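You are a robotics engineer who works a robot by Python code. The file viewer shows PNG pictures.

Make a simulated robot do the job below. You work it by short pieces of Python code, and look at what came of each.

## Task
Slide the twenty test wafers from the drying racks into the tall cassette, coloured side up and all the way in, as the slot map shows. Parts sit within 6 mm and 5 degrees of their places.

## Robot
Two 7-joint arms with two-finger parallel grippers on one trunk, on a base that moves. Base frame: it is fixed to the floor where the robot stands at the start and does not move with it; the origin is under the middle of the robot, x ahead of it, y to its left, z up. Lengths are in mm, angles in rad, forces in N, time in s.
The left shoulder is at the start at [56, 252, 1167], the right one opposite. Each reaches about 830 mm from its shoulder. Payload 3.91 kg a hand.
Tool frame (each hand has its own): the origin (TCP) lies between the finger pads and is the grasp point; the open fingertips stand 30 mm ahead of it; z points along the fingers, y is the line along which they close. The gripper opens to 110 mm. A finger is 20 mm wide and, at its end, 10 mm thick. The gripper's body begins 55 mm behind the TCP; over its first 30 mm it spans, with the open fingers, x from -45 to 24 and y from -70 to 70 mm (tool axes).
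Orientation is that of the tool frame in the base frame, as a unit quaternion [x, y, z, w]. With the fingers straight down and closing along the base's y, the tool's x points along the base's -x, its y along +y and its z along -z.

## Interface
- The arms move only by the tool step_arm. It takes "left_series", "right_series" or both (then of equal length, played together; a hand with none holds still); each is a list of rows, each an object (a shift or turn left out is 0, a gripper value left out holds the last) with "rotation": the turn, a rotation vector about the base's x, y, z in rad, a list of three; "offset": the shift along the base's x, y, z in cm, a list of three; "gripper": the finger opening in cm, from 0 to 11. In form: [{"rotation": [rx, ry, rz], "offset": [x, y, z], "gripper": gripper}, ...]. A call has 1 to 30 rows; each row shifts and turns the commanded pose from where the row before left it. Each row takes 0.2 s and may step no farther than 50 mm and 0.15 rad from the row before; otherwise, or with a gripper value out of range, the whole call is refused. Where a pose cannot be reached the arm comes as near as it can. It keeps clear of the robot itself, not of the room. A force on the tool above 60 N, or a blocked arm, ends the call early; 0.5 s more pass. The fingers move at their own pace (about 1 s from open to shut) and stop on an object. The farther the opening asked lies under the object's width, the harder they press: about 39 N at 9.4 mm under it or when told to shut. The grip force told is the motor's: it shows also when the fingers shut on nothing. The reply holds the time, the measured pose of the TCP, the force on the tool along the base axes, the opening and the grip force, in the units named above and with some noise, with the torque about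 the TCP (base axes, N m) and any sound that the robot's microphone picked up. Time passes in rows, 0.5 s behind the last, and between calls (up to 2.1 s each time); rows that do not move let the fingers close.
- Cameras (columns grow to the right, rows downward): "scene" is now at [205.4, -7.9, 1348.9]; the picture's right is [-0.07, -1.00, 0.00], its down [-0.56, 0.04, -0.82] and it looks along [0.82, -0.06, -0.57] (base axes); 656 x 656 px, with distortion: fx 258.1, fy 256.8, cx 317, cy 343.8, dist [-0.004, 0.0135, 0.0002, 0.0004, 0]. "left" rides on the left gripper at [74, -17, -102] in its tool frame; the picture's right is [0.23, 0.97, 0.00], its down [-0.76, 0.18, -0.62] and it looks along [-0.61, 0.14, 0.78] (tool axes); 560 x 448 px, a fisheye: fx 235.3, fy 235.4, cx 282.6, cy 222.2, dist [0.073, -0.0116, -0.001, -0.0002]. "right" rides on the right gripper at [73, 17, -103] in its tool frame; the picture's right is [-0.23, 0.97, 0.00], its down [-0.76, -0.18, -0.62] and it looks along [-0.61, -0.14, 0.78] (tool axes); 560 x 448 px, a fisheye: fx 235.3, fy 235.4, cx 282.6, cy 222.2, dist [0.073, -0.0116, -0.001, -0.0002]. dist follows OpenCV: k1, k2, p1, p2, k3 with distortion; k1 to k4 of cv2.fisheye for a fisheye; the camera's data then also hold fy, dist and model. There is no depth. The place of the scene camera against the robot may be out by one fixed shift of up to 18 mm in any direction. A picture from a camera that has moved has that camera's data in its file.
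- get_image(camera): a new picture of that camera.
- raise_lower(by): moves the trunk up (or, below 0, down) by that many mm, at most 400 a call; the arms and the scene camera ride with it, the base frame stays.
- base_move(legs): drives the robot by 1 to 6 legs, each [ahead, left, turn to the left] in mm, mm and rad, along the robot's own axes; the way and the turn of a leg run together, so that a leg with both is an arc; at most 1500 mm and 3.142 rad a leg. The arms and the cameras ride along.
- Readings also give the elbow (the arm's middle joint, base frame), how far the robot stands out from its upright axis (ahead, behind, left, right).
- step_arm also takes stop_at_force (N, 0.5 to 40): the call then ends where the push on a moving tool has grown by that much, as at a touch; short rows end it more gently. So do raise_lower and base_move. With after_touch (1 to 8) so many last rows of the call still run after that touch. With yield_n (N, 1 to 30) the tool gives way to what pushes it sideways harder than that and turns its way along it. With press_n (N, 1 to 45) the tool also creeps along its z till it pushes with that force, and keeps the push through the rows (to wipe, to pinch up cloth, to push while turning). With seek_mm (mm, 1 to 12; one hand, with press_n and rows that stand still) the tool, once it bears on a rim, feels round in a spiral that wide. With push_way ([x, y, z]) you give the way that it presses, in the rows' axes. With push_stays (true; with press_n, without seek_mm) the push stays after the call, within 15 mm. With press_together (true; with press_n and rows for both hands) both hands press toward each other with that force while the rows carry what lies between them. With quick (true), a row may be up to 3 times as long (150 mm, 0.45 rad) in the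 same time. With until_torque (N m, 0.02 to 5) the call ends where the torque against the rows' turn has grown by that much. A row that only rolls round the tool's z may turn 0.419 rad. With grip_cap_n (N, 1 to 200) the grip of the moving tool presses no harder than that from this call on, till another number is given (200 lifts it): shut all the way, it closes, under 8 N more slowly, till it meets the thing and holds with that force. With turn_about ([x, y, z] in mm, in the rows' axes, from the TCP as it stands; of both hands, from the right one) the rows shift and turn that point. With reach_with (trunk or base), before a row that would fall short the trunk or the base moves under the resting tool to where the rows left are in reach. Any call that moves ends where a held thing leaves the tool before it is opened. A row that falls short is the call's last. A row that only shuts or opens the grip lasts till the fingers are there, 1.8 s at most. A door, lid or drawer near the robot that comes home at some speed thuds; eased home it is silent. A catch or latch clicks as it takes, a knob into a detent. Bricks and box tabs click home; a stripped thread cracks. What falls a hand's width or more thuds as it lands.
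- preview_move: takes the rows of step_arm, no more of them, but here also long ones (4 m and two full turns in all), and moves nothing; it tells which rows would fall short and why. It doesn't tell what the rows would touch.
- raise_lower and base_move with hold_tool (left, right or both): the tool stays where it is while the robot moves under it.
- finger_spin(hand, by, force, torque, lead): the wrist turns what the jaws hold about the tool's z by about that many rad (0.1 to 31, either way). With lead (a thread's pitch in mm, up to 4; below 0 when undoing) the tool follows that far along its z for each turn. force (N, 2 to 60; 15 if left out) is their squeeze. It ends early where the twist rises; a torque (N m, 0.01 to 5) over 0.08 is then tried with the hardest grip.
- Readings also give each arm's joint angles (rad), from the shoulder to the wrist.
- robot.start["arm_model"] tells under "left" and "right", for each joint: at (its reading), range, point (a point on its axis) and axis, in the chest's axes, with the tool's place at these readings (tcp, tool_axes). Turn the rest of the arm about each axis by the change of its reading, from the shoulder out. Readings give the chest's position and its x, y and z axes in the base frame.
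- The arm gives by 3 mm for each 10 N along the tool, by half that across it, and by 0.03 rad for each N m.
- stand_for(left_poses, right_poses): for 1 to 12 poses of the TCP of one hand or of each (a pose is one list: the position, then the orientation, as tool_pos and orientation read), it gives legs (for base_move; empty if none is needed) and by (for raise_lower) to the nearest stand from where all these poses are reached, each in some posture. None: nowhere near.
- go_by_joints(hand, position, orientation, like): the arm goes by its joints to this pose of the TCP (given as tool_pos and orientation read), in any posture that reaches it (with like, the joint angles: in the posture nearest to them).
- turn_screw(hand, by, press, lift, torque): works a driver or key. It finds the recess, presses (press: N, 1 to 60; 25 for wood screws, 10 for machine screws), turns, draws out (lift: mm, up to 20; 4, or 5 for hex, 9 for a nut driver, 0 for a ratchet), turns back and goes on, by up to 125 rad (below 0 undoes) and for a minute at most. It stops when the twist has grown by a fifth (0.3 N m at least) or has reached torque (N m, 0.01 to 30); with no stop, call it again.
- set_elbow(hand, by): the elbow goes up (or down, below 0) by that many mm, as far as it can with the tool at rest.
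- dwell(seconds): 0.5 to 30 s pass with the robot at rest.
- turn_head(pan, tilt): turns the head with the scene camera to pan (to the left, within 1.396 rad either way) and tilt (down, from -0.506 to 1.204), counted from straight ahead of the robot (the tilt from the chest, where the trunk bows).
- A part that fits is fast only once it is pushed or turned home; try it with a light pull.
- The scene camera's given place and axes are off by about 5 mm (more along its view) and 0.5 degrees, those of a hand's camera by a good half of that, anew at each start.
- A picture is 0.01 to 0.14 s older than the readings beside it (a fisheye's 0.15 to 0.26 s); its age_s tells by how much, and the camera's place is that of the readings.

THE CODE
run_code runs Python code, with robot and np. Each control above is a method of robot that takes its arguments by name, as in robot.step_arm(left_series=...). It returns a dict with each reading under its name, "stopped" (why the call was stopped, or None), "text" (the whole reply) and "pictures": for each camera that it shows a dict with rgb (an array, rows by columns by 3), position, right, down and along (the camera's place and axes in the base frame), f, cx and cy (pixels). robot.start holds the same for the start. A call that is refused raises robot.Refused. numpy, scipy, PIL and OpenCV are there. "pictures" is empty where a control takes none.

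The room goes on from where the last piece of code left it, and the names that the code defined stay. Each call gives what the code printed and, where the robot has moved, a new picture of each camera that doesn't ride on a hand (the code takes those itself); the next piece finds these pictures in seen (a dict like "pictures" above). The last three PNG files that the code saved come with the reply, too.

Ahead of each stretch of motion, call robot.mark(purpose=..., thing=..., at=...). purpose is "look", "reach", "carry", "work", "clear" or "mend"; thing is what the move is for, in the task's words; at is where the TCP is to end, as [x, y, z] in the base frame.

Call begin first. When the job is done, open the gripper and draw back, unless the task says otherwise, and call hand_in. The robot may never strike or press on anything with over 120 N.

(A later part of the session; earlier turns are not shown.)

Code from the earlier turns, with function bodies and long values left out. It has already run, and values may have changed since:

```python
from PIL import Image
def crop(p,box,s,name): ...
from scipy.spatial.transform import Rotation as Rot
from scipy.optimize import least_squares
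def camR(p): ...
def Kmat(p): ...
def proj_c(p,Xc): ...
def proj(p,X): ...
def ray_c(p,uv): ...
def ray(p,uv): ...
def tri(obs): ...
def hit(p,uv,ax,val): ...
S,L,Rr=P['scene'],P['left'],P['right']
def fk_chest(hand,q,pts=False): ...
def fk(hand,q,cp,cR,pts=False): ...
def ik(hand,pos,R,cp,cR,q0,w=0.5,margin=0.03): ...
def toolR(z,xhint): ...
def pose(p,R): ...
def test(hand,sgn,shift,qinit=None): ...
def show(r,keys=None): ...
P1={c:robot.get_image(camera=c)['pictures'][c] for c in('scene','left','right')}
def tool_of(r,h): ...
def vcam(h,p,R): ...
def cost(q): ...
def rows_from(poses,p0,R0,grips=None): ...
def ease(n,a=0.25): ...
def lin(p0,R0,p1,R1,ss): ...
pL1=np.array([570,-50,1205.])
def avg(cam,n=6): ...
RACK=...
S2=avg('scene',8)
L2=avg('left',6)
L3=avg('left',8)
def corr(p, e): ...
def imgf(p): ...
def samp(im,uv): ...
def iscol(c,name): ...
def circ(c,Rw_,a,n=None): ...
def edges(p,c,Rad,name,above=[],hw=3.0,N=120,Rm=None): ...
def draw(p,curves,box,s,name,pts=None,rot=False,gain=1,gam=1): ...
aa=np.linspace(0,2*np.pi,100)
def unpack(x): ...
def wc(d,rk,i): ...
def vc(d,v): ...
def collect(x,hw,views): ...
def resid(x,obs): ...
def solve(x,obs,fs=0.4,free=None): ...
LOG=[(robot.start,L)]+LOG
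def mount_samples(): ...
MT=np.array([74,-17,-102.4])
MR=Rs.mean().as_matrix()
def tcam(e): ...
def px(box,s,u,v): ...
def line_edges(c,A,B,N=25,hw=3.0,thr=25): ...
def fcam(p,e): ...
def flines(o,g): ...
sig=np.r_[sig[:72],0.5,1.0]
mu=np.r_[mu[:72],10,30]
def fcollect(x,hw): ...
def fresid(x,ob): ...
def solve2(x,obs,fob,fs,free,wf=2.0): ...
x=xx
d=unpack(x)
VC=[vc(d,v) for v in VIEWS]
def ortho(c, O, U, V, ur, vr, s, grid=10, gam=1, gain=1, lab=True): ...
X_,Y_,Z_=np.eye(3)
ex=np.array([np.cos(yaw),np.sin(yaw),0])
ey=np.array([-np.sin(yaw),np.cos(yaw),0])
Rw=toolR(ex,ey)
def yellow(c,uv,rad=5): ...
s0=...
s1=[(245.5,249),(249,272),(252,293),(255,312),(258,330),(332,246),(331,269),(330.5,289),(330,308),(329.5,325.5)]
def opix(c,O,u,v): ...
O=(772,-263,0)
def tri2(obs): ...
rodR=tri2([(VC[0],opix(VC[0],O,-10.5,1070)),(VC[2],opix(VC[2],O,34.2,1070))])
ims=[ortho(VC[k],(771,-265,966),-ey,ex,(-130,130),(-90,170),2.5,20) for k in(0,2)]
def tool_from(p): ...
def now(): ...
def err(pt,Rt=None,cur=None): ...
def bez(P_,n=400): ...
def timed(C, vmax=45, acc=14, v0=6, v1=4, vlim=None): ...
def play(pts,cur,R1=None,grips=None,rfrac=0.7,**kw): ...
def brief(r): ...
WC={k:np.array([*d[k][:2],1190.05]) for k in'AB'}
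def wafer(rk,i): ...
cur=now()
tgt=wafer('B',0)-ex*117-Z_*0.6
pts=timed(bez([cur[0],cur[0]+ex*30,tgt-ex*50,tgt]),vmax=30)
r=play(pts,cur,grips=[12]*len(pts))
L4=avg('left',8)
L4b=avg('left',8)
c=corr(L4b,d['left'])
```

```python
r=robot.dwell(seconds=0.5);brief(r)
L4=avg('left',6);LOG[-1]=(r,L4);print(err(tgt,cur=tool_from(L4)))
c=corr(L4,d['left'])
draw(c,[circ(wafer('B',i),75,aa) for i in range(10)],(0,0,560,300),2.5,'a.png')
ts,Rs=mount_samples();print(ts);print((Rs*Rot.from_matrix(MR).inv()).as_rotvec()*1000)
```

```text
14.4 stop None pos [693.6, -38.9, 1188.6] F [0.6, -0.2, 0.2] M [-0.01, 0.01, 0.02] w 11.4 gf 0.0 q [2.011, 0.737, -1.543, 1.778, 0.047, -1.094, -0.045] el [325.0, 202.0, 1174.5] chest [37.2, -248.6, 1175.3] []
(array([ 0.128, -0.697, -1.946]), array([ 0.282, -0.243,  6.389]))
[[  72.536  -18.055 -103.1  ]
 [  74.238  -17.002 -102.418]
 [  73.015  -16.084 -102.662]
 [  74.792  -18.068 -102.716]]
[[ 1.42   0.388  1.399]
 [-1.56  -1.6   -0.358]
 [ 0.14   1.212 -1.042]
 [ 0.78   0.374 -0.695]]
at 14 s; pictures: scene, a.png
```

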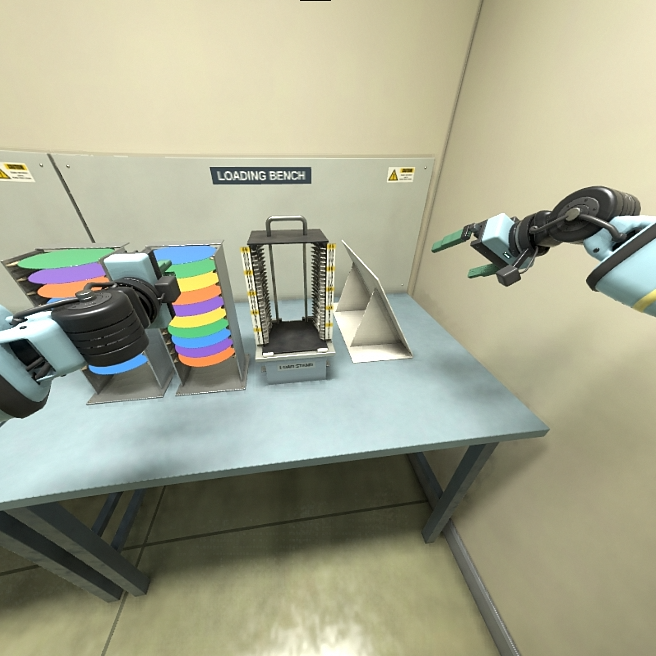

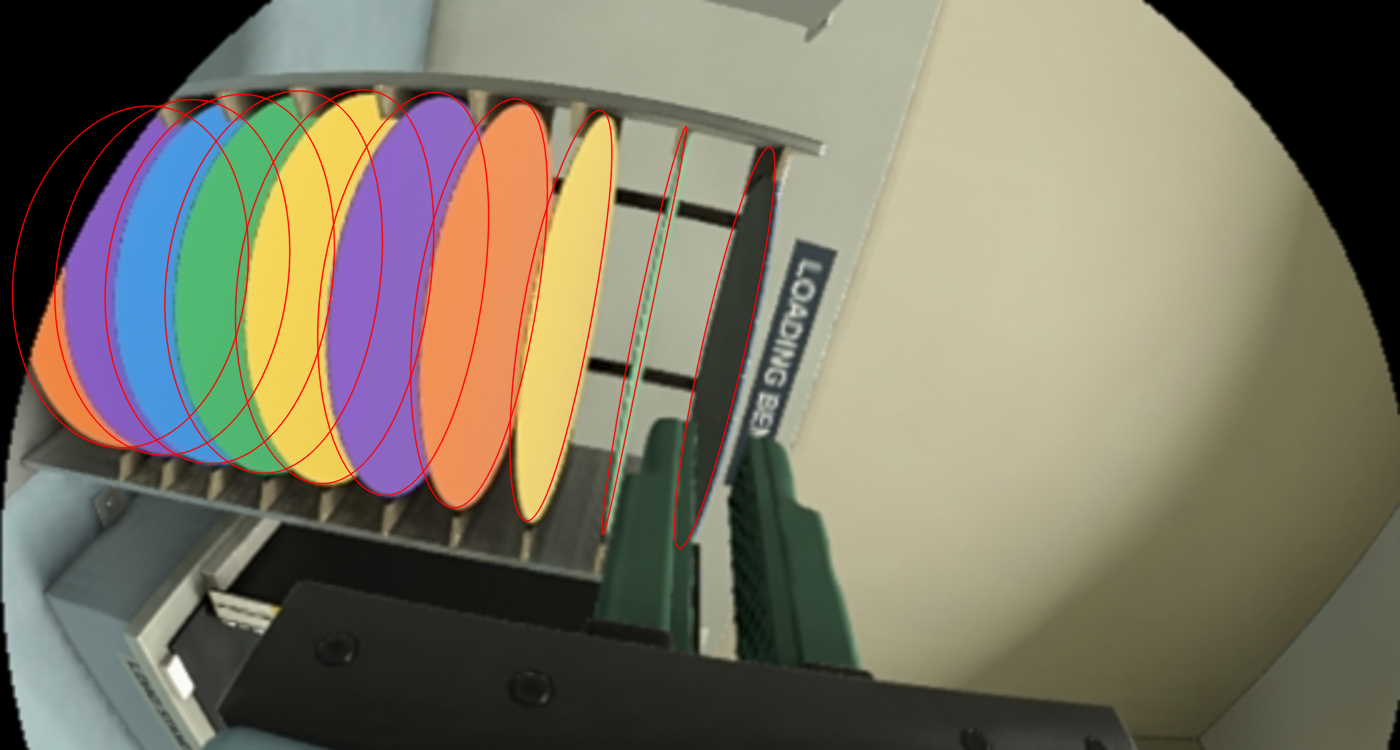

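```python
VIEWS=[('scene',S,0),('scene',S2,1),('left',L,0),('left',L2,1),('left',L3,2),('left',L4,1),('right',Rr,0),('right',P1['right'],1)]
x=np.r_[x[:74],np.zeros(6)];sig=np.r_[sig[:74],5,5,5,15,15,15];mu=np.r_[mu[:74],np.zeros(6)]
sig[6:9]=[3,3,5]
_unp=unpack
def unpack(x):
    d=_unp(x);d['L3']=x[74:80]*np.r_[1,1,1,1e-3,1e-3,1e-3];return d
_vc=vc
def vc(d,v):
    c=_vc(d,v)
    return corr(c,d['L3']) if v[2]==2 else c
free=np.r_[np.arange(32),72:80]
FV=[(L3,110.2),(L2,110.2)]
for hw,fs in((6,2),(4,0.8),(3,0.4),(2.5,0.3),(2.5,0.3)):
    obs=collect(x,hw,VIEWS);fob=fcollect(x,min(hw,3));x,o=solve2(x,obs,fob,fs,free)
    print(x[free].round(2))
print(np.sqrt(np.diag(np.linalg.inv(o.jac.T@o.jac))).round(2))
print([(b[2],round(float(np.median(e)),2),round(float(e.std()),2)) for b,e in zip(fob,fresid(x,fob))])
rs=resid(x,obs)
for v in VIEWS:
    e=np.concatenate([e_ for e_,o_ in zip(rs,obs) if o_[0] is v]);print(v[0],len(e),np.median(e).round(3),np.median(abs(e)).round(3))
d=unpack(x)
draw(corr(L4,d['left']),[circ(wc(d,'B',i),75,aa) for i in range(10)],(0,20,340,260),4,'a.png')
draw(fcam(L4,d['left']),[A+(B-A)*np.linspace(0,1,20)[:,None] for A,B in flines(11.4,x[72:74])],(230,150,360,280),9,'b.png',gam=0.7)
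```

```text
[  16.79  -10.64   16.93   -9.1     9.21    6.85   -2.39    0.78    4.57   -1.71    6.62    0.54   -0.59    1.33    2.68   -5.36    0.52    1.75   -0.92
    1.36   -1.48   74.56   28.1   802.84  177.91 1190.11  809.41  -33.89 1191.55   -0.17    0.29   -0.22    9.94   28.64    0.13    0.12    1.46   -5.7
    0.83    7.71]
[  15.85   -7.5    15.82   -4.67   10.73    8.94   -2.32   -0.34    5.54   -4.42    6.06    0.01   -1.1     2.77    2.96   -4.38    1.43    0.25   -0.22
    0.68   -0.39   74.87   28.03  802.58  176.65 1190.96  810.54  -34.06 1191.49   -0.02    0.16   -0.11    9.97   29.9    -0.15    0.1     1.47   -4.48
    2.51    7.56]
[  15.74   -6.67   15.33   -3.77   10.87    9.2    -2.26   -0.27    5.5    -4.07    5.93   -0.3    -1.55    2.73    2.66   -3.82    1.95   -0.13   -0.21
    0.61   -0.25   74.94   28.02  802.16  176.43 1191.16  810.43  -34.02 1191.5     0.05    0.13    0.      9.89   29.85   -0.29    0.09    1.47   -4.62
    3.04    7.75]
[  15.76   -6.42   15.22   -3.53   10.8     9.23   -2.25   -0.21    5.45   -3.81    5.94   -0.37   -1.42    2.69    2.45   -3.73    1.71   -0.2    -0.22
    0.55   -0.19   74.97   28.01  801.95  176.36 1191.22  810.36  -33.98 1191.5     0.07    0.12    0.01    9.87   29.78   -0.35    0.1     1.49   -4.73
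    3.12    7.92]
[  15.75   -6.39   15.21   -3.51   10.82    9.26   -2.25   -0.21    5.45   -3.8     5.95   -0.35   -1.43    2.66    2.43   -3.73    1.7    -0.18   -0.21
    0.56   -0.19   74.97   28.01  801.95  176.36 1191.23  810.36  -33.98 1191.5     0.07    0.12    0.01    9.87   29.78   -0.36    0.11    1.49   -4.72
    3.15    7.92]
[ 0.83  0.87  0.75  1.15  1.18  0.7   0.09  0.46  0.37  1.33  0.55  0.57  1.27  1.32  1.23  1.72  1.94  1.11  0.3   0.86  1.07  0.08  0.02  0.61  0.29  0.2
  0.49  0.15  0.09  0.05  0.07  0.07  0.05  0.49  0.92  3.11  1.68 10.17  2.31  1.93]
[(0, 0.01, 0.08), (1, 0.05, 0.08), (3, 0.48, 0.53), (4, -0.29, 0.34), (5, 0.01, 0.09), (0, 0.03, 0.23), (1, 0.03, 0.07), (3, -0.24, 0.27), (4, 0.25, 0.07)]
scene 1351 0.001 0.075
scene 1115 0.006 0.082
left 409 -0.021 0.094
left 492 0.011 0.092
left 595 0.012 0.079
left 466 -0.006 0.099
right 105 0.032 0.084
right 571 0.001 0.094
at 14 s; pictures: a.png, b.png
```

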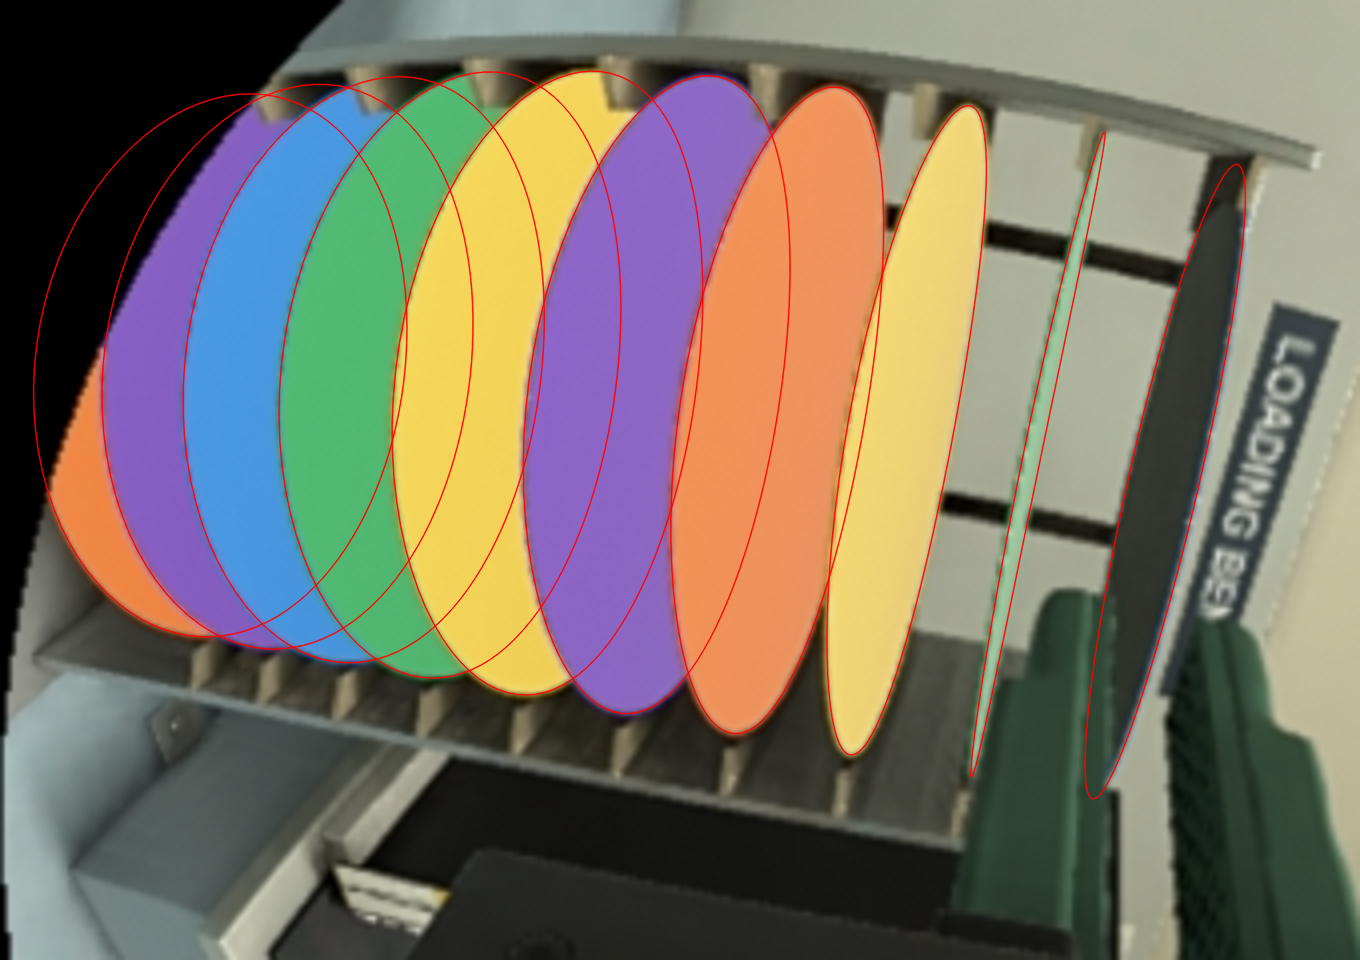

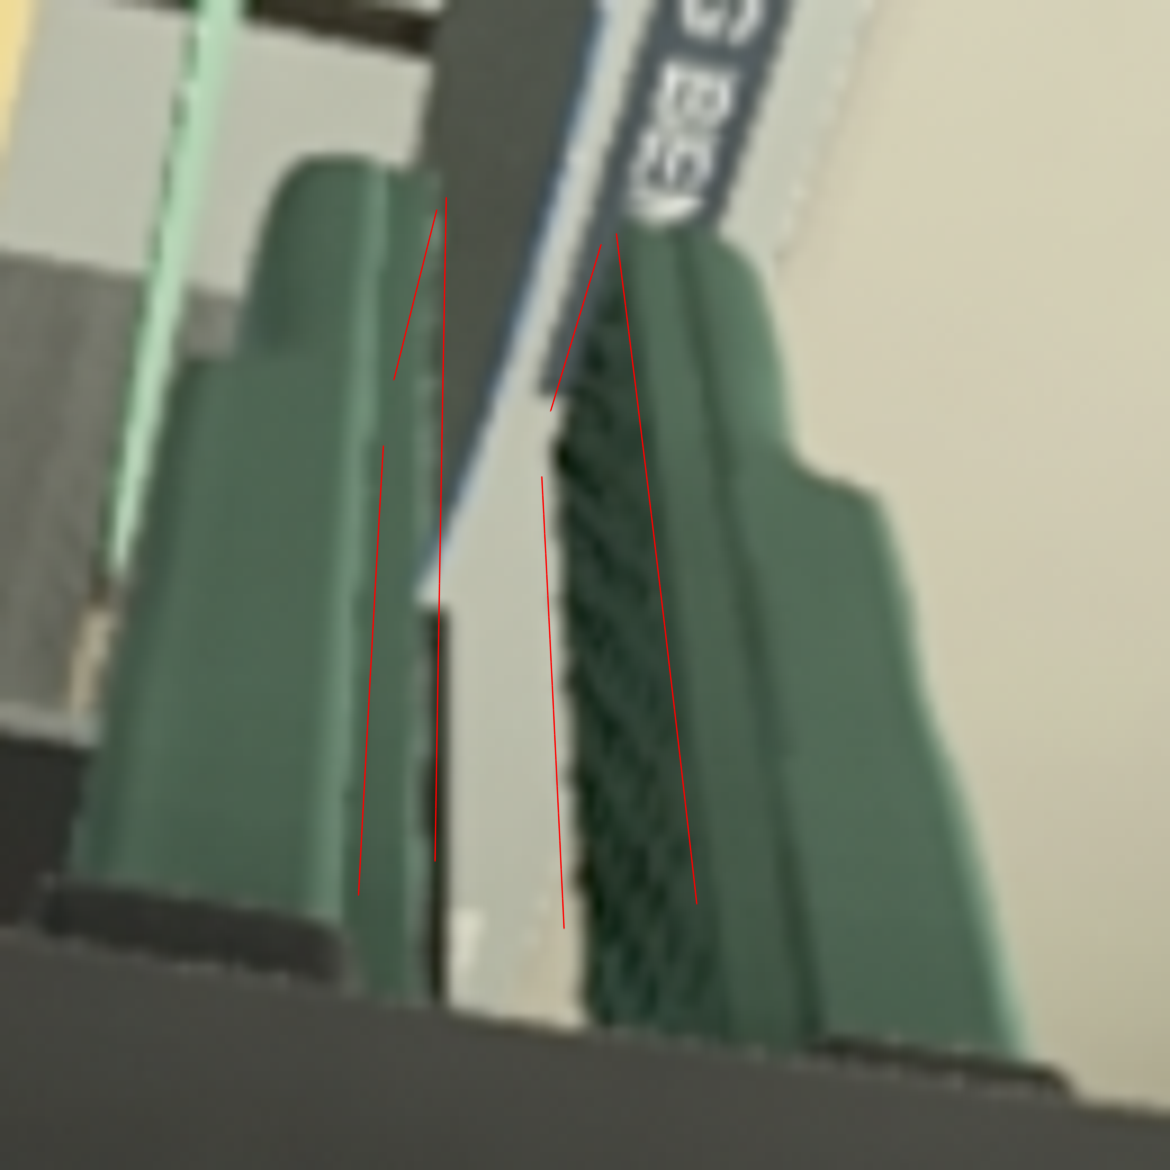

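```python
x=np.r_[x[:80],0.8];sig=np.r_[sig[:80],2];mu=np.r_[mu[:80],0.]
sig[18:21]=0.3
FV=[(L3,110.2,[0,1,4,5]),(L2,110.2,[0,1,3,4]),(L4,11.4,[0,5])]
def fcollect(x,hw):
    d=unpack(x);ob=[]
    for p,o,ks in FV:
        c=fcam(p,d['left'])
        for k,(A,B) in enumerate(flines(o+2*x[80],x[72:74])):
            if k not in ks: continue
            t,uv,n=line_edges(c,A,B,N=10 if k%3==1 else 20,hw=hw,thr=60 if p is L4 else 25)
            if len(t)>2: ob.append((p,o,k,t,uv,n))
    return ob
def fresid(x,ob):
    d=unpack(x);out=[]
    for p,o,k,t,uv,n in ob:
        A,B=flines(o+2*x[80],x[72:74])[k];out.append(((uv-proj(fcam(p,d['left']),A+(B-A)*t[:,None]))*n).sum(1))
    return out
free=np.r_[np.arange(32),72:81]
for hw,fs in((3,0.4),(2.5,0.3),(2.5,0.3)):
    obs=collect(x,hw,VIEWS);fob=fcollect(x,hw);x,o=solve2(x,obs,fob,fs,free)
print(x[free].round(2))
print(np.sqrt(np.diag(np.linalg.inv(o.jac.T@o.jac))).round(2))
print([(b[1],b[2],len(e),round(float(np.median(e)),2),round(float(e.std()),2)) for b,e in zip(fob,fresid(x,fob))])
d=unpack(x);VC=[vc(d,v) for v in VIEWS]
print(hit(fcam(L4,d['left']),[px((230,150),9,*u) for u in[(440,175),(340,155),(275,205),(240,355),(180,360),(70,870),(620,225),(700,228),(760,290),(795,455),(875,490),(1025,1050)]],0,10))
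c=corr(L4,d['left'])
Image.fromarray(ortho(c,(*(d['B'][:2]-ex[:2]*50),0),-ey,Z_,(-90,90),(1125,1205),7.5,10)).save('a.png')
```

```text
[  15.33   -5.82   14.94   -3.4    10.23    9.04   -2.54   -0.64    4.26   -3.27    7.89   -1.05   -1.18    2.22    2.38   -3.56    2.35   -0.66   -0.25
    0.29    0.21   74.97   28.02  801.25  177.26 1191.03  809.94  -33.05 1191.21    0.08    0.18    0.01    9.94   31.16   -0.44    0.31    1.37   -5.06
    2.33    9.14    0.9 ]
[ 0.76  0.84  0.69  1.13  1.08  0.57  0.08  0.46  0.37  1.33  0.54  0.51  1.25  1.3   1.22  1.71  1.94  1.    0.21  0.23  0.25  0.08  0.02  0.59  0.27  0.2
  0.48  0.16  0.09  0.05  0.07  0.07  0.06  0.5   0.93  3.11  1.67 10.16  2.3   1.93  0.06]
[(110.2, 0, 20, -0.0, 0.08), (110.2, 1, 10, 0.03, 0.08), (110.2, 4, 10, -0.36, 0.35), (110.2, 5, 20, 0.02, 0.08), (110.2, 0, 20, 0.02, 0.28), (110.2, 1, 10, 0.01, 0.07), (110.2, 3, 19, 0.03, 0.22), (110.2, 4, 10, 0.15, 0.06), (11.4, 0, 20, 0.03, 0.22)]
[[ 10.     -6.213  30.23 ]
 [ 10.    -13.033  30.128]
 [ 10.    -16.748  21.102]
 [ 10.    -17.321   2.44 ]
 [ 10.    -20.515   0.735]
 [ 10.    -20.795 -38.758]
 [ 10.      6.169  28.497]
 [ 10.     12.004  30.757]
 [ 10.     15.444  23.503]
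 [ 10.     15.206   3.69 ]
 [ 10.     19.876   1.698]
 [ 10.     20.14  -40.493]]
at 14 s; pictures: a.png
```

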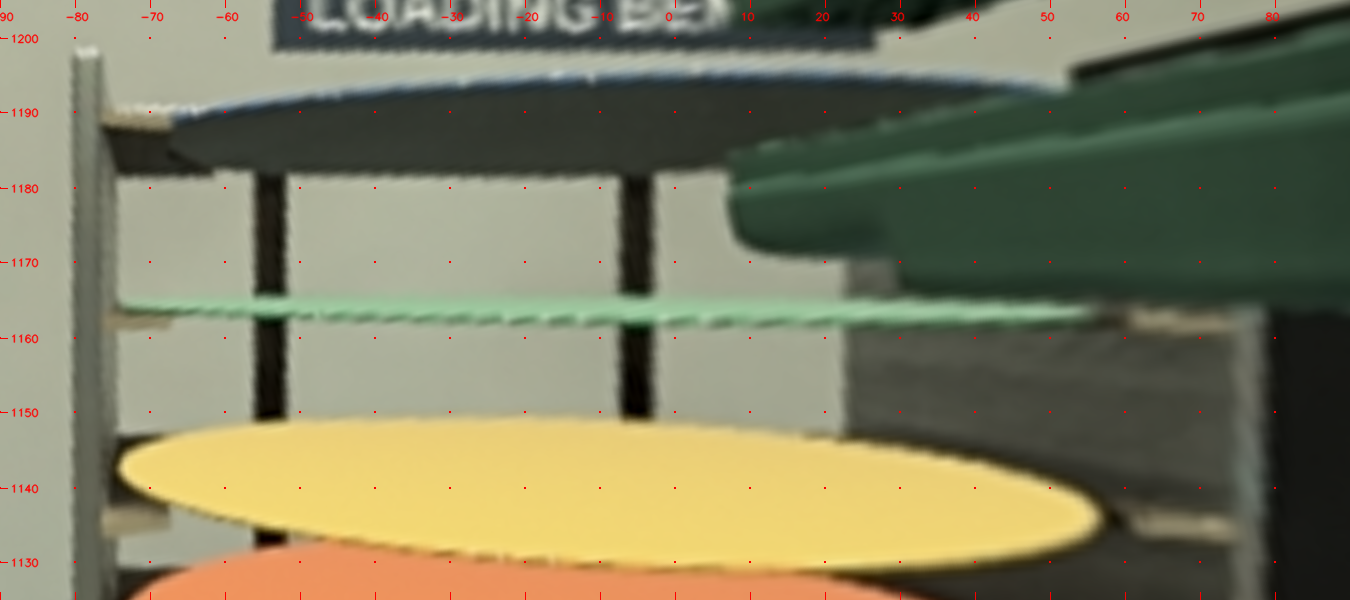

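```python
WC={'A':np.array([*d['A'][:2],1190.8]),'B':np.array([*d['B'][:2],1190.85])}
EL=d['left'].copy()
def still(pts,n): return np.vstack([pts]+[pts[-1:]]*n)
cur=now()
tgt=wafer('B',0)-ex*85+Z_*0.2
pts=still(timed(bez([cur[0],np.r_[(tgt-ex*22)[:2],tgt[2]],tgt]),vmax=14,v0=5,v1=3),2)
print(len(pts))
robot.mark(purpose='reach',thing='top blue wafer in the right drying rack',at=[float(v) for v in tgt])
r=play(pts,cur,rfrac=0.4);brief(r)
L5=avg('left',6);LOG.append((r,L5));print(err(tgt,cur=tool_from(L5)))
draw(corr(L5,EL),[circ(wafer('B',i)+Z_*0.35,75,aa) for i in range(10)],(0,20,380,280),3.6,'a.png')
crop(L5,(230,120,360,280),7,'b.png')
```

```text
5
15.4 stop None pos [724.6, -35.5, 1193.9] F [-0.7, 0.2, 1.3] M [0.03, 0.0, 0.0] w 11.4 gf 0.1 q [2.011, 0.688, -1.531, 1.639, 0.059, -0.995, -0.066] el [333.2, 190.2, 1175.4] chest [37.1, -248.6, 1175.3] []
(array([-1.218,  0.536,  2.923]), array([ 0.754, -0.28 , -0.939]))
at 15 s; pictures: scene, a.png, b.png
```

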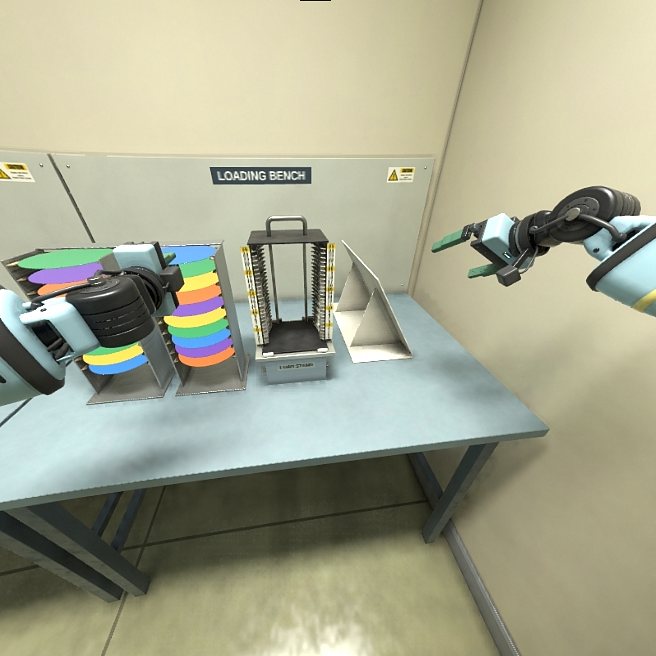

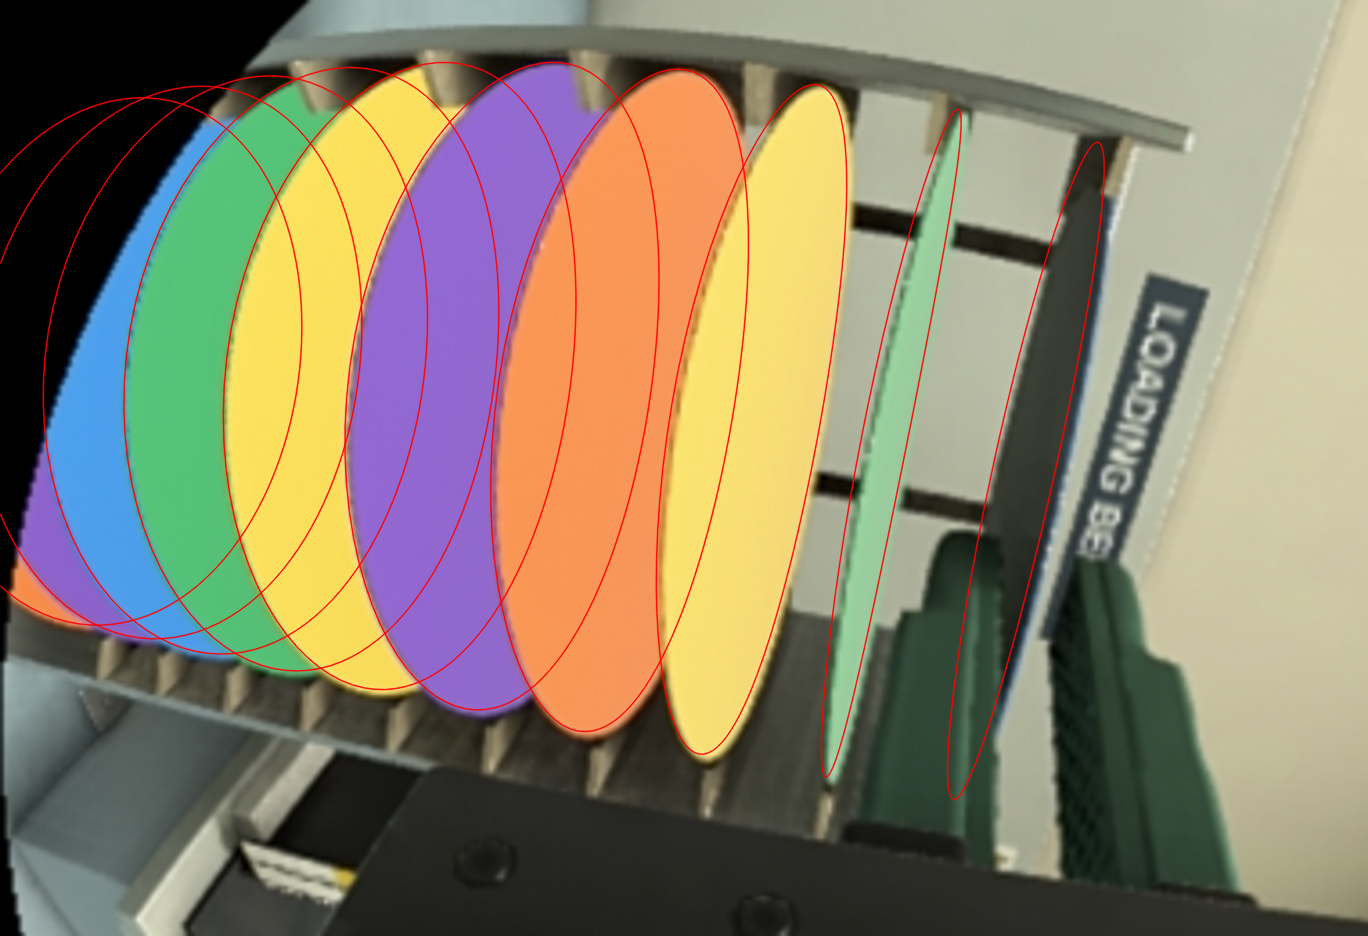

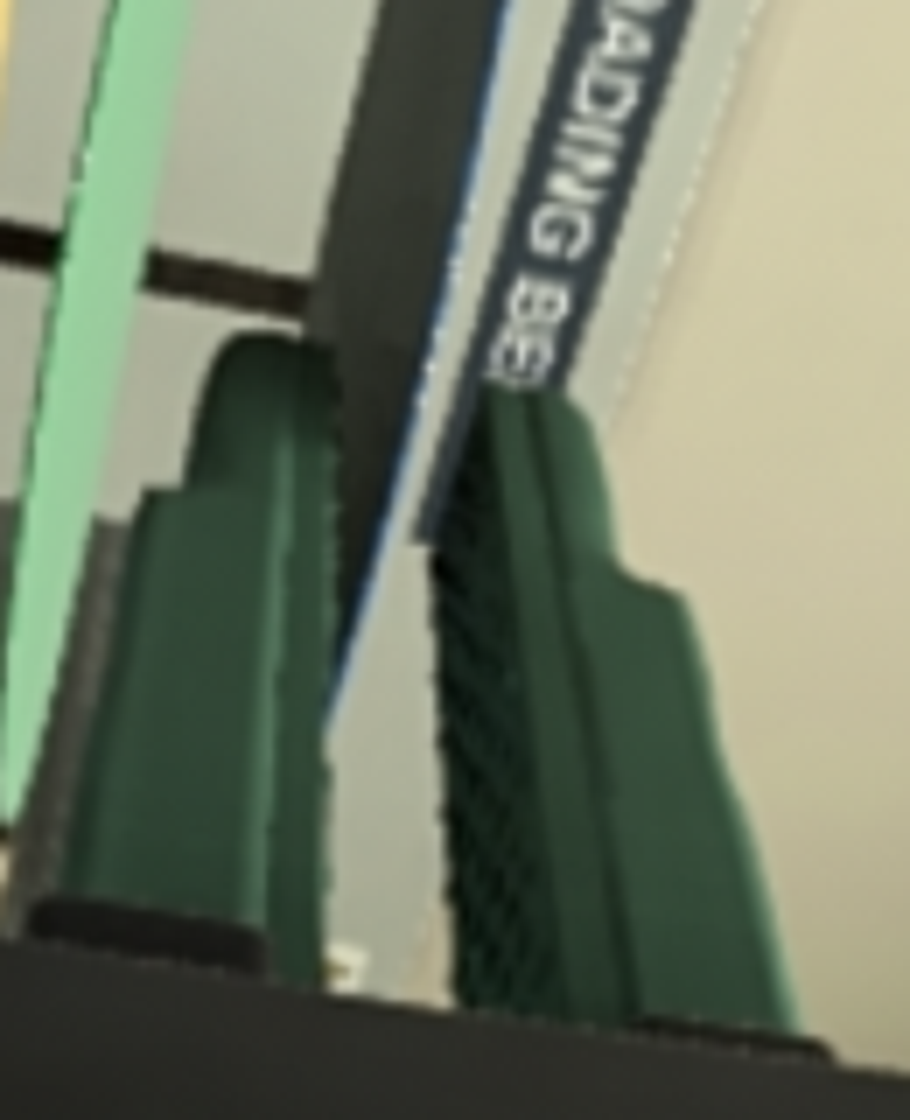

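```python
BM=np.stack([ex,ey,Z_],1)
def cam_at(p,pt,Rt):
    c=dict(p);M=Rt@MR;c.update(position=pt+Rt@MT,right=M[:,0],down=M[:,1],along=M[:,2]);return corr(c,EL)
def dpose(pt,Rt,y): return pt+BM@y[:3],Rot.from_rotvec(BM@y[3:6]*1e-3).as_matrix()@Rt
def rack_pose(p,items,prior=(1.5,1.5,1.5,3,3,3),verbose=True):
    p0,R0=tool_from(p);y=np.zeros(6);cs=[wafer(k,i)+Z_*0.35 for k,i in items]
    for hw,fs in((5,1.5),(3,0.5),(2.5,0.3)):
        c=cam_at(p,*dpose(p0,R0,y));ob=[]
        for (k,i),cc in zip(items,cs):
            if cc[2]>c['position'][2]-8: continue
            a,uv,n=edges(c,cc,75,RACK[k][i],[q for q in cs if q is not cc],hw=hw)
            if len(a)>3: ob.append((circ(cc,75,a),uv,n))
        X,uv,n=[np.concatenate(t) for t in zip(*ob)]
        def f(y,raw=False):
            e=((uv-proj(cam_at(p,*dpose(p0,R0,y)),X))*n).sum(1)-0.15
            if raw: return e
            return np.r_[np.sign(e)*np.sqrt(fs**2*np.log1p((e/fs)**2))/0.5,y/np.array(prior)]
        o=least_squares(f,y);y=o.x
    if verbose: print('n',len(X),'med',np.median(abs(f(y,True))).round(3),'y',y.round(2),'sd',np.sqrt(np.diag(np.linalg.inv(o.jac.T@o.jac))).round(2))
    return dpose(p0,R0,y)
itB=[('B',i) for i in range(10)]
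for rr,p in LOG[2:]:
    t=rack_pose(p,itB,prior=(5,5,5,10,10,10));print(' vision',t[0],' cam',tool_from(p)[0],' tcp',rr['left_tool_pos'],err(t[0],cur=t)[1],err(t[0],cur=tool_from(p))[1],err(t[0],cur=tool_of(rr,'left'))[1])
    cpp=np.array(rr['chest position']);cRR=np.array(rr['chest axes']).T;f_=fk('left',rr['left_joint angles'],cpp,cRR);print(' fk',f_[0],err(t[0],cur=f_)[1])
```

```text
n 597 med 0.079 y [ 0.77 -1.93  0.33  5.78 -8.05 -1.88] sd [0.21 2.17 0.17 0.72 0.8  9.01]
 vision [ 570.322  -52.243 1205.213]  cam [ 569.476  -50.351 1204.878]  tcp [569.6, -49.5, 1203.9] [ 5.758 -4.966  9.358] [ 0.021  3.113 11.228] [ 1.061  2.979 10.014]
 fk [ 568.623  -50.531 1204.724] [ 2.202  3.318 10.778]
n 464 med 0.084 y [ 0.16  0.02  0.09 -0.16  0.79 -0.19] sd [0.11 1.14 0.06 0.62 0.57 9.73]
 vision [ 693.443  -38.047 1187.593]  cam [ 693.287  -38.071 1187.504]  tcp [693.6, -38.9, 1188.6] [0.124 0.546 6.204] [ 0.282 -0.243  6.389] [ 0.98  -1.021  6.015]
 fk [ 693.331  -37.747 1188.743] [ 0.495 -1.933  6.775]
n 362 med 0.106 y [ 1.09  0.44 -1.44 -0.42  1.21  0.05] sd [0.1  0.85 0.06 0.7  0.61 9.85]
 vision [ 724.85   -35.567 1192.534]  cam [ 723.777  -36.053 1193.973]  tcp [724.6, -35.5, 1193.9] [ 0.33   0.931 -0.895] [ 0.754 -0.28  -0.939] [-0.041 -1.999 -3.005]
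 fk [ 724.473  -35.626 1193.437] [ 0.898 -0.617 -3.054]
at 15 s; pictures: none, as the robot has not moved
```

```python
cur=rack_pose(L5,itB);dl=tgt-cur[0];print(dl)
robot.mark(purpose='reach',thing='top blue wafer in the right drying rack',at=[float(v) for v in tgt])
rows=[{'offset':[float(v) for v in dl/10],'gripper':0.7},{'gripper':0.0},{},{}]
r=robot.step_arm(left_series=rows,grip_cap_n=15);brief(r)
L6=avg('left',6);LOG.append((r,L6))
cur=rack_pose(L6,itB);print(err(tgt,cur=cur),err(tgt,cur=tool_from(L6)))
draw(cam_at(L6,*cur),[circ(wafer('B',i)+Z_*0.35,75,aa) for i in range(3)],(200,20,380,280),4.5,'a.png')
crop(L6,(200,20,380,280),4.5,'b.png')
```

```text
n 362 med 0.107 y [ 1.08  0.43 -1.44 -0.39  1.13  0.14] sd [0.09 0.26 0.06 0.68 0.6  2.96]
[ 0.179 -0.961 -1.484]
16.5 stop None pos [723.6, -36.0, 1193.1] F [0.4, -0.5, 0.0] M [0.02, 0.01, -0.02] w 0.0 gf 8.8 q [2.007, 0.686, -1.531, 1.639, 0.054, -0.997, -0.063] el [333.4, 190.8, 1174.9] chest [37.1, -248.6, 1175.3] []
n 364 med 0.103 y [-0.22 -0.17 -1.64  0.36  2.17 -0.07] sd [0.09 0.26 0.06 0.66 0.6  2.96]
(array([-0.127, -0.22 ,  0.047]), array([-0.327,  0.376, -1.512])) (array([ 0.097, -0.048,  1.684]), array([-0.689, -1.791, -1.445]))
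at 17 s; pictures: scene, a.png, b.png
```

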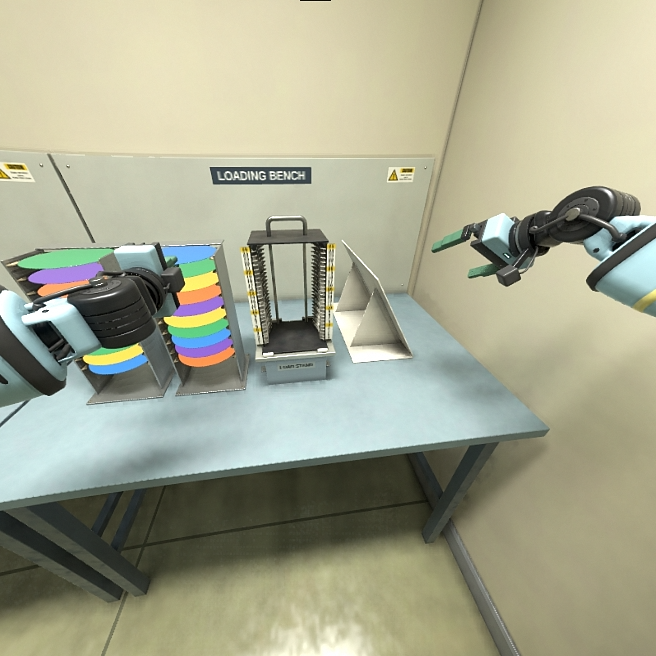

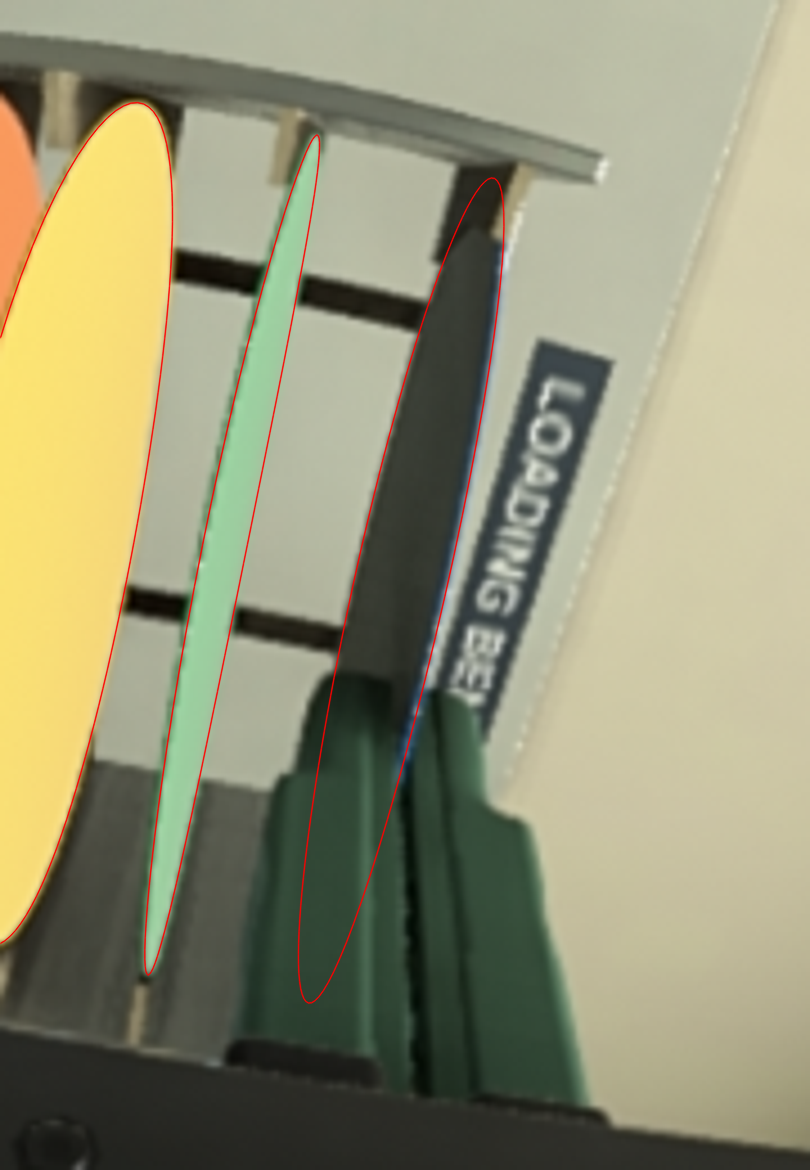

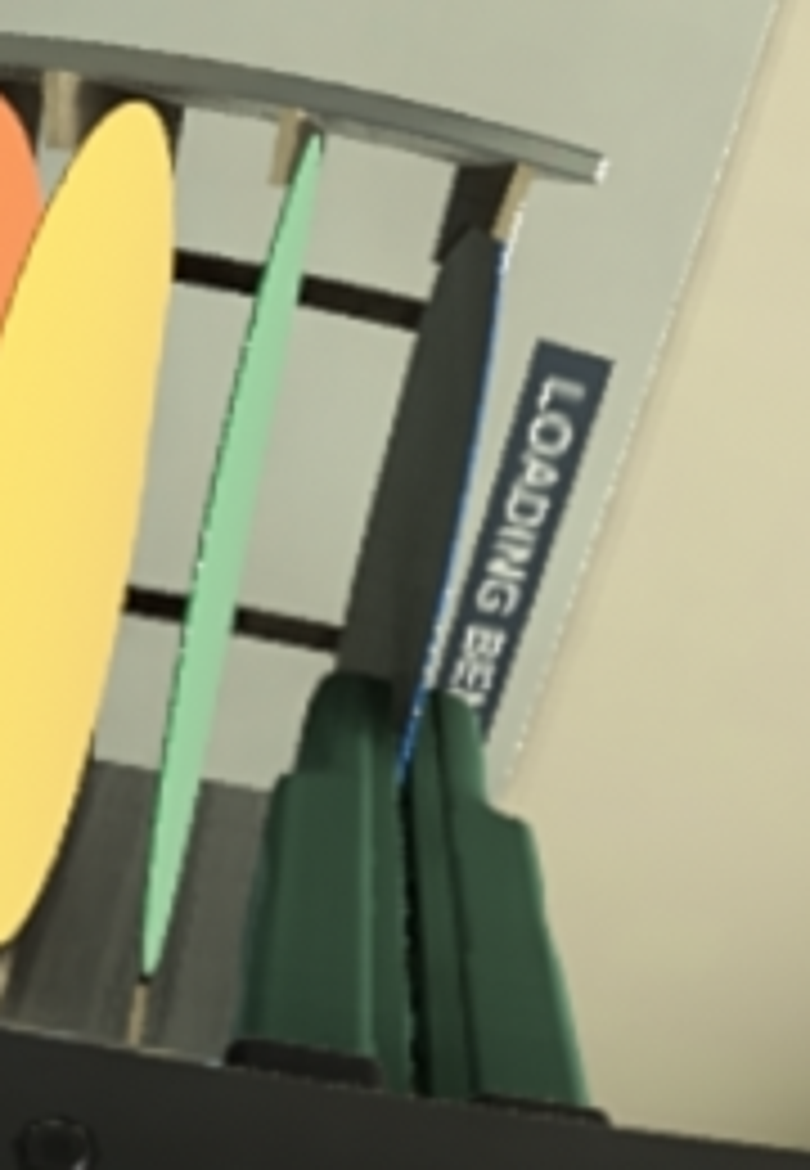

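```python
lab=[]
for a,b in zip(s0,s1):
    X,e=tri([(VC[0],yellow(VC[0],a,6)),(VC[1],yellow(VC[1],b,6))]);lab.append(X)
lab=np.array(lab);print(lab)
CC=lab.mean(0);print(CC,lab[:5].mean(0),lab[5:].mean(0))
PITCH=9.525
C0=np.array([CC[0],CC[1],0.]);Z15=CC[2]
def zlab(n): return Z15+(n-15)*PITCH
GR=85.0
def clear(W,rk,i,slot):
    # least plan clearance of the held wafer (centres W) from walls, flanges and other wafers
    out={}
    def boxd(c,s0,s1,l0,l1):
        q=(W-c)@BM;ds=np.maximum(np.maximum(s0-q[:,0],q[:,0]-s1),0);dl=np.maximum(np.maximum(l0-q[:,1],q[:,1]-l1),0);return np.hypot(ds,dl)-75
    for k in'AB':
        q=(W-WC[k])@BM
        m=q[:,0]<(-70 if k==rk else 1e9)
        out['wall'+k]=min(boxd(WC[k],-48,70,76.5,80.5)[m].min(),boxd(WC[k],-48,70,-80.5,-76.5)[m].min())
        m=(abs(W[:,2]-wafer(rk,i)[2]-4)>8) if k==rk else np.ones(len(W),bool)
        if m.any(): out['waf'+k]=(np.hypot(q[m,0],q[m,1])-150).min()
        if k==rk: out['lat']=abs(q[q[:,0]>-70,1]).max() if (q[:,0]>-70).any() else 0
    q=(W-C0)@BM
    out['flange']=min(boxd(C0,-1,120,66,99).min(),boxd(C0,-1,120,-99,-66).min())
    m=abs(W[:,2]-zlab(slot))>1.5
    if m.any(): out['cwaf']=(np.hypot(q[m,0]-51,q[m,1])-150).min()
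    m=W[:,2]<973
    if m.any(): out['stand']=boxd(C0,-48,120,-102,102)[m].min()
    return {k:round(float(v),1) for k,v in out.items()}
def sstep(u): u=np.clip(u,0,1);return u*u*(3-2*u)
def carry_curve(w0,w1,rk,lift=3.0,back=152):
    # wafer-centre path from rack (w0) to the stop before the cassette (w1)
    a=w0-ex*62
    s_a=(a-C0)@ex;s_b=(w1-C0)@ex;sm=(w0-C0)@ex-back
    dy=(w1-w0)@ey
    m=a+ex*(sm-s_a)+ey*dy/2
    k=0.62 if rk=='B' else 0.8
    c1=bez([a,a+ex*(sm-s_a)*0.85,m-ey*dy/2*k,m],150)
    c2=bez([m,m+ey*dy/2*k,w1+ex*(sm-s_b)*0.85,w1],150)
    C=np.vstack([np.linspace(w0,a,60),c1,c2])
    s=np.r_[0,np.cumsum(np.linalg.norm(np.diff(C[:,:2],axis=0),axis=1))]
    dr=np.linalg.norm((C-WC[rk])[:,:2],axis=1);dc=np.linalg.norm((C-(C0+ex*51))[:,:2],axis=1)
    sa=s[np.argmax(dr>152)];sb=s[np.argmax(dc<156)] if (dc<156).any() else s[-1]
    C[:,2]=w0[2]+lift*sstep(s/10)+(w1[2]-w0[2]-lift)*sstep((s-sa)/(sb-sa))
    return C
w0=cur[0]+ex*GR
w1=C0-ex*85+Z_*zlab(23)
C=carry_curve(w0,w1,'B',lift=2.5)
def vl(C):
    q=(C-w0)@BM;return np.where(q[:,0]>-62,22,45)
pts=timed(C,vmax=42,acc=10,v0=3,v1=3,vlim=vl)
print(len(pts),clear(C,'B',0,23));print(((pts-w0)@BM).round(1))
print(robot.preview_move(left_series=rows_from([(p-ex*GR,Rw) for p in pts],*cur))['text'])
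```

```text
[[ 769.365 -176.92  1206.517]
 [ 766.747 -177.043 1159.914]
 [ 767.45  -176.652 1112.018]
 [ 770.145 -177.374 1062.996]
 [ 768.875 -177.354 1015.879]
 [ 775.55  -354.18  1206.954]
 [ 775.295 -353.836 1159.449]
 [ 775.786 -353.832 1111.756]
 [ 774.776 -353.014 1064.63 ]
 [ 774.25  -353.255 1017.104]]
[ 771.824 -265.346 1111.722] [ 768.516 -177.069 1111.465] [ 775.131 -353.623 1111.979]
13 {'wallA': 55.2, 'wafA': 60.7, 'wallB': 4.5, 'lat': 0.4, 'flange': 27.7, 'cwaf': 26.6}
[[  -7.6   -0.     2.1]
 [ -25.3    0.     2.5]
 [ -47.1    0.     2.5]
 [ -69.4   -0.1    2.5]
 [ -98.9   -4.6    2.5]
 [-131.6  -25.3    2.5]
 [-148.   -63.2    2.3]
 [-151.9 -104.6    0.7]
 [-151.8 -146.2   -1.6]
 [-150.2 -183.6   -3. ]
 [-146.4 -210.9   -3.2]
 [-139.4 -227.    -3.2]
 [-132.5 -230.3   -3.2]]
every row is in reach
at 17 s; pictures: scene
```

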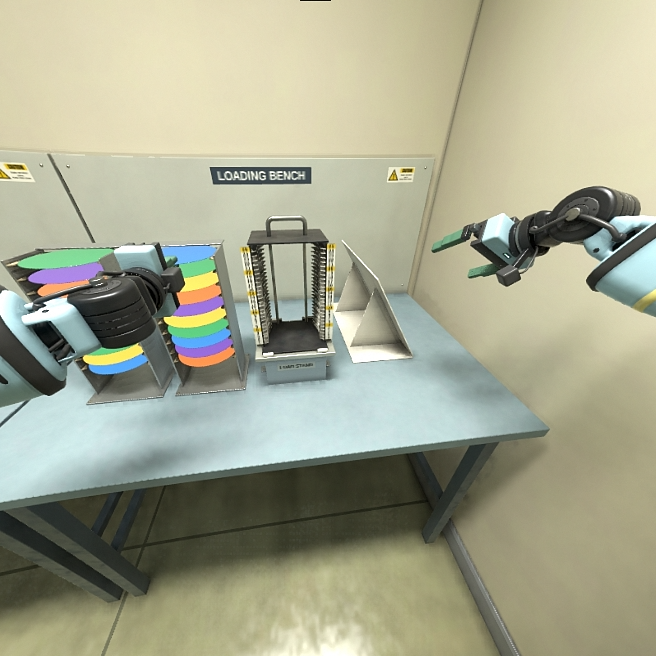

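```python
tgt=w1-ex*GR
robot.mark(purpose='carry',thing='blue wafer to slot 23',at=[float(v) for v in tgt])
r=play(still(pts,2)-ex*GR,cur);brief(r)
K1=avg('left',8);LOG.append((r,K1));SK1=avg('scene',6)
print(err(tgt,cur=tool_from(K1)),err(tgt,cur=tool_of(r,'left')))
crop(K1,(0,0,560,300),2.5,'a.png')
crop(K1,(200,10,400,230),6,'b.png')
```

```text
19.6 stop None pos [603.1, -272.9, 1189.3] F [-1.1, 0.5, -0.4] M [-0.07, 0.01, 0.01] w 0.0 gf 9.4 q [2.03, 0.168, -1.55, 1.758, 0.045, -1.634, -0.019] el [389.0, 27.5, 1182.4] chest [37.7, -248.6, 1175.0] []
(array([0.261, 0.024, 0.852]), array([-1.877, -0.342, -1.62 ])) (array([ 1.108, -0.632,  1.378]), array([-0.041, -1.999, -3.005]))
at 20 s; pictures: scene, a.png, b.png
```

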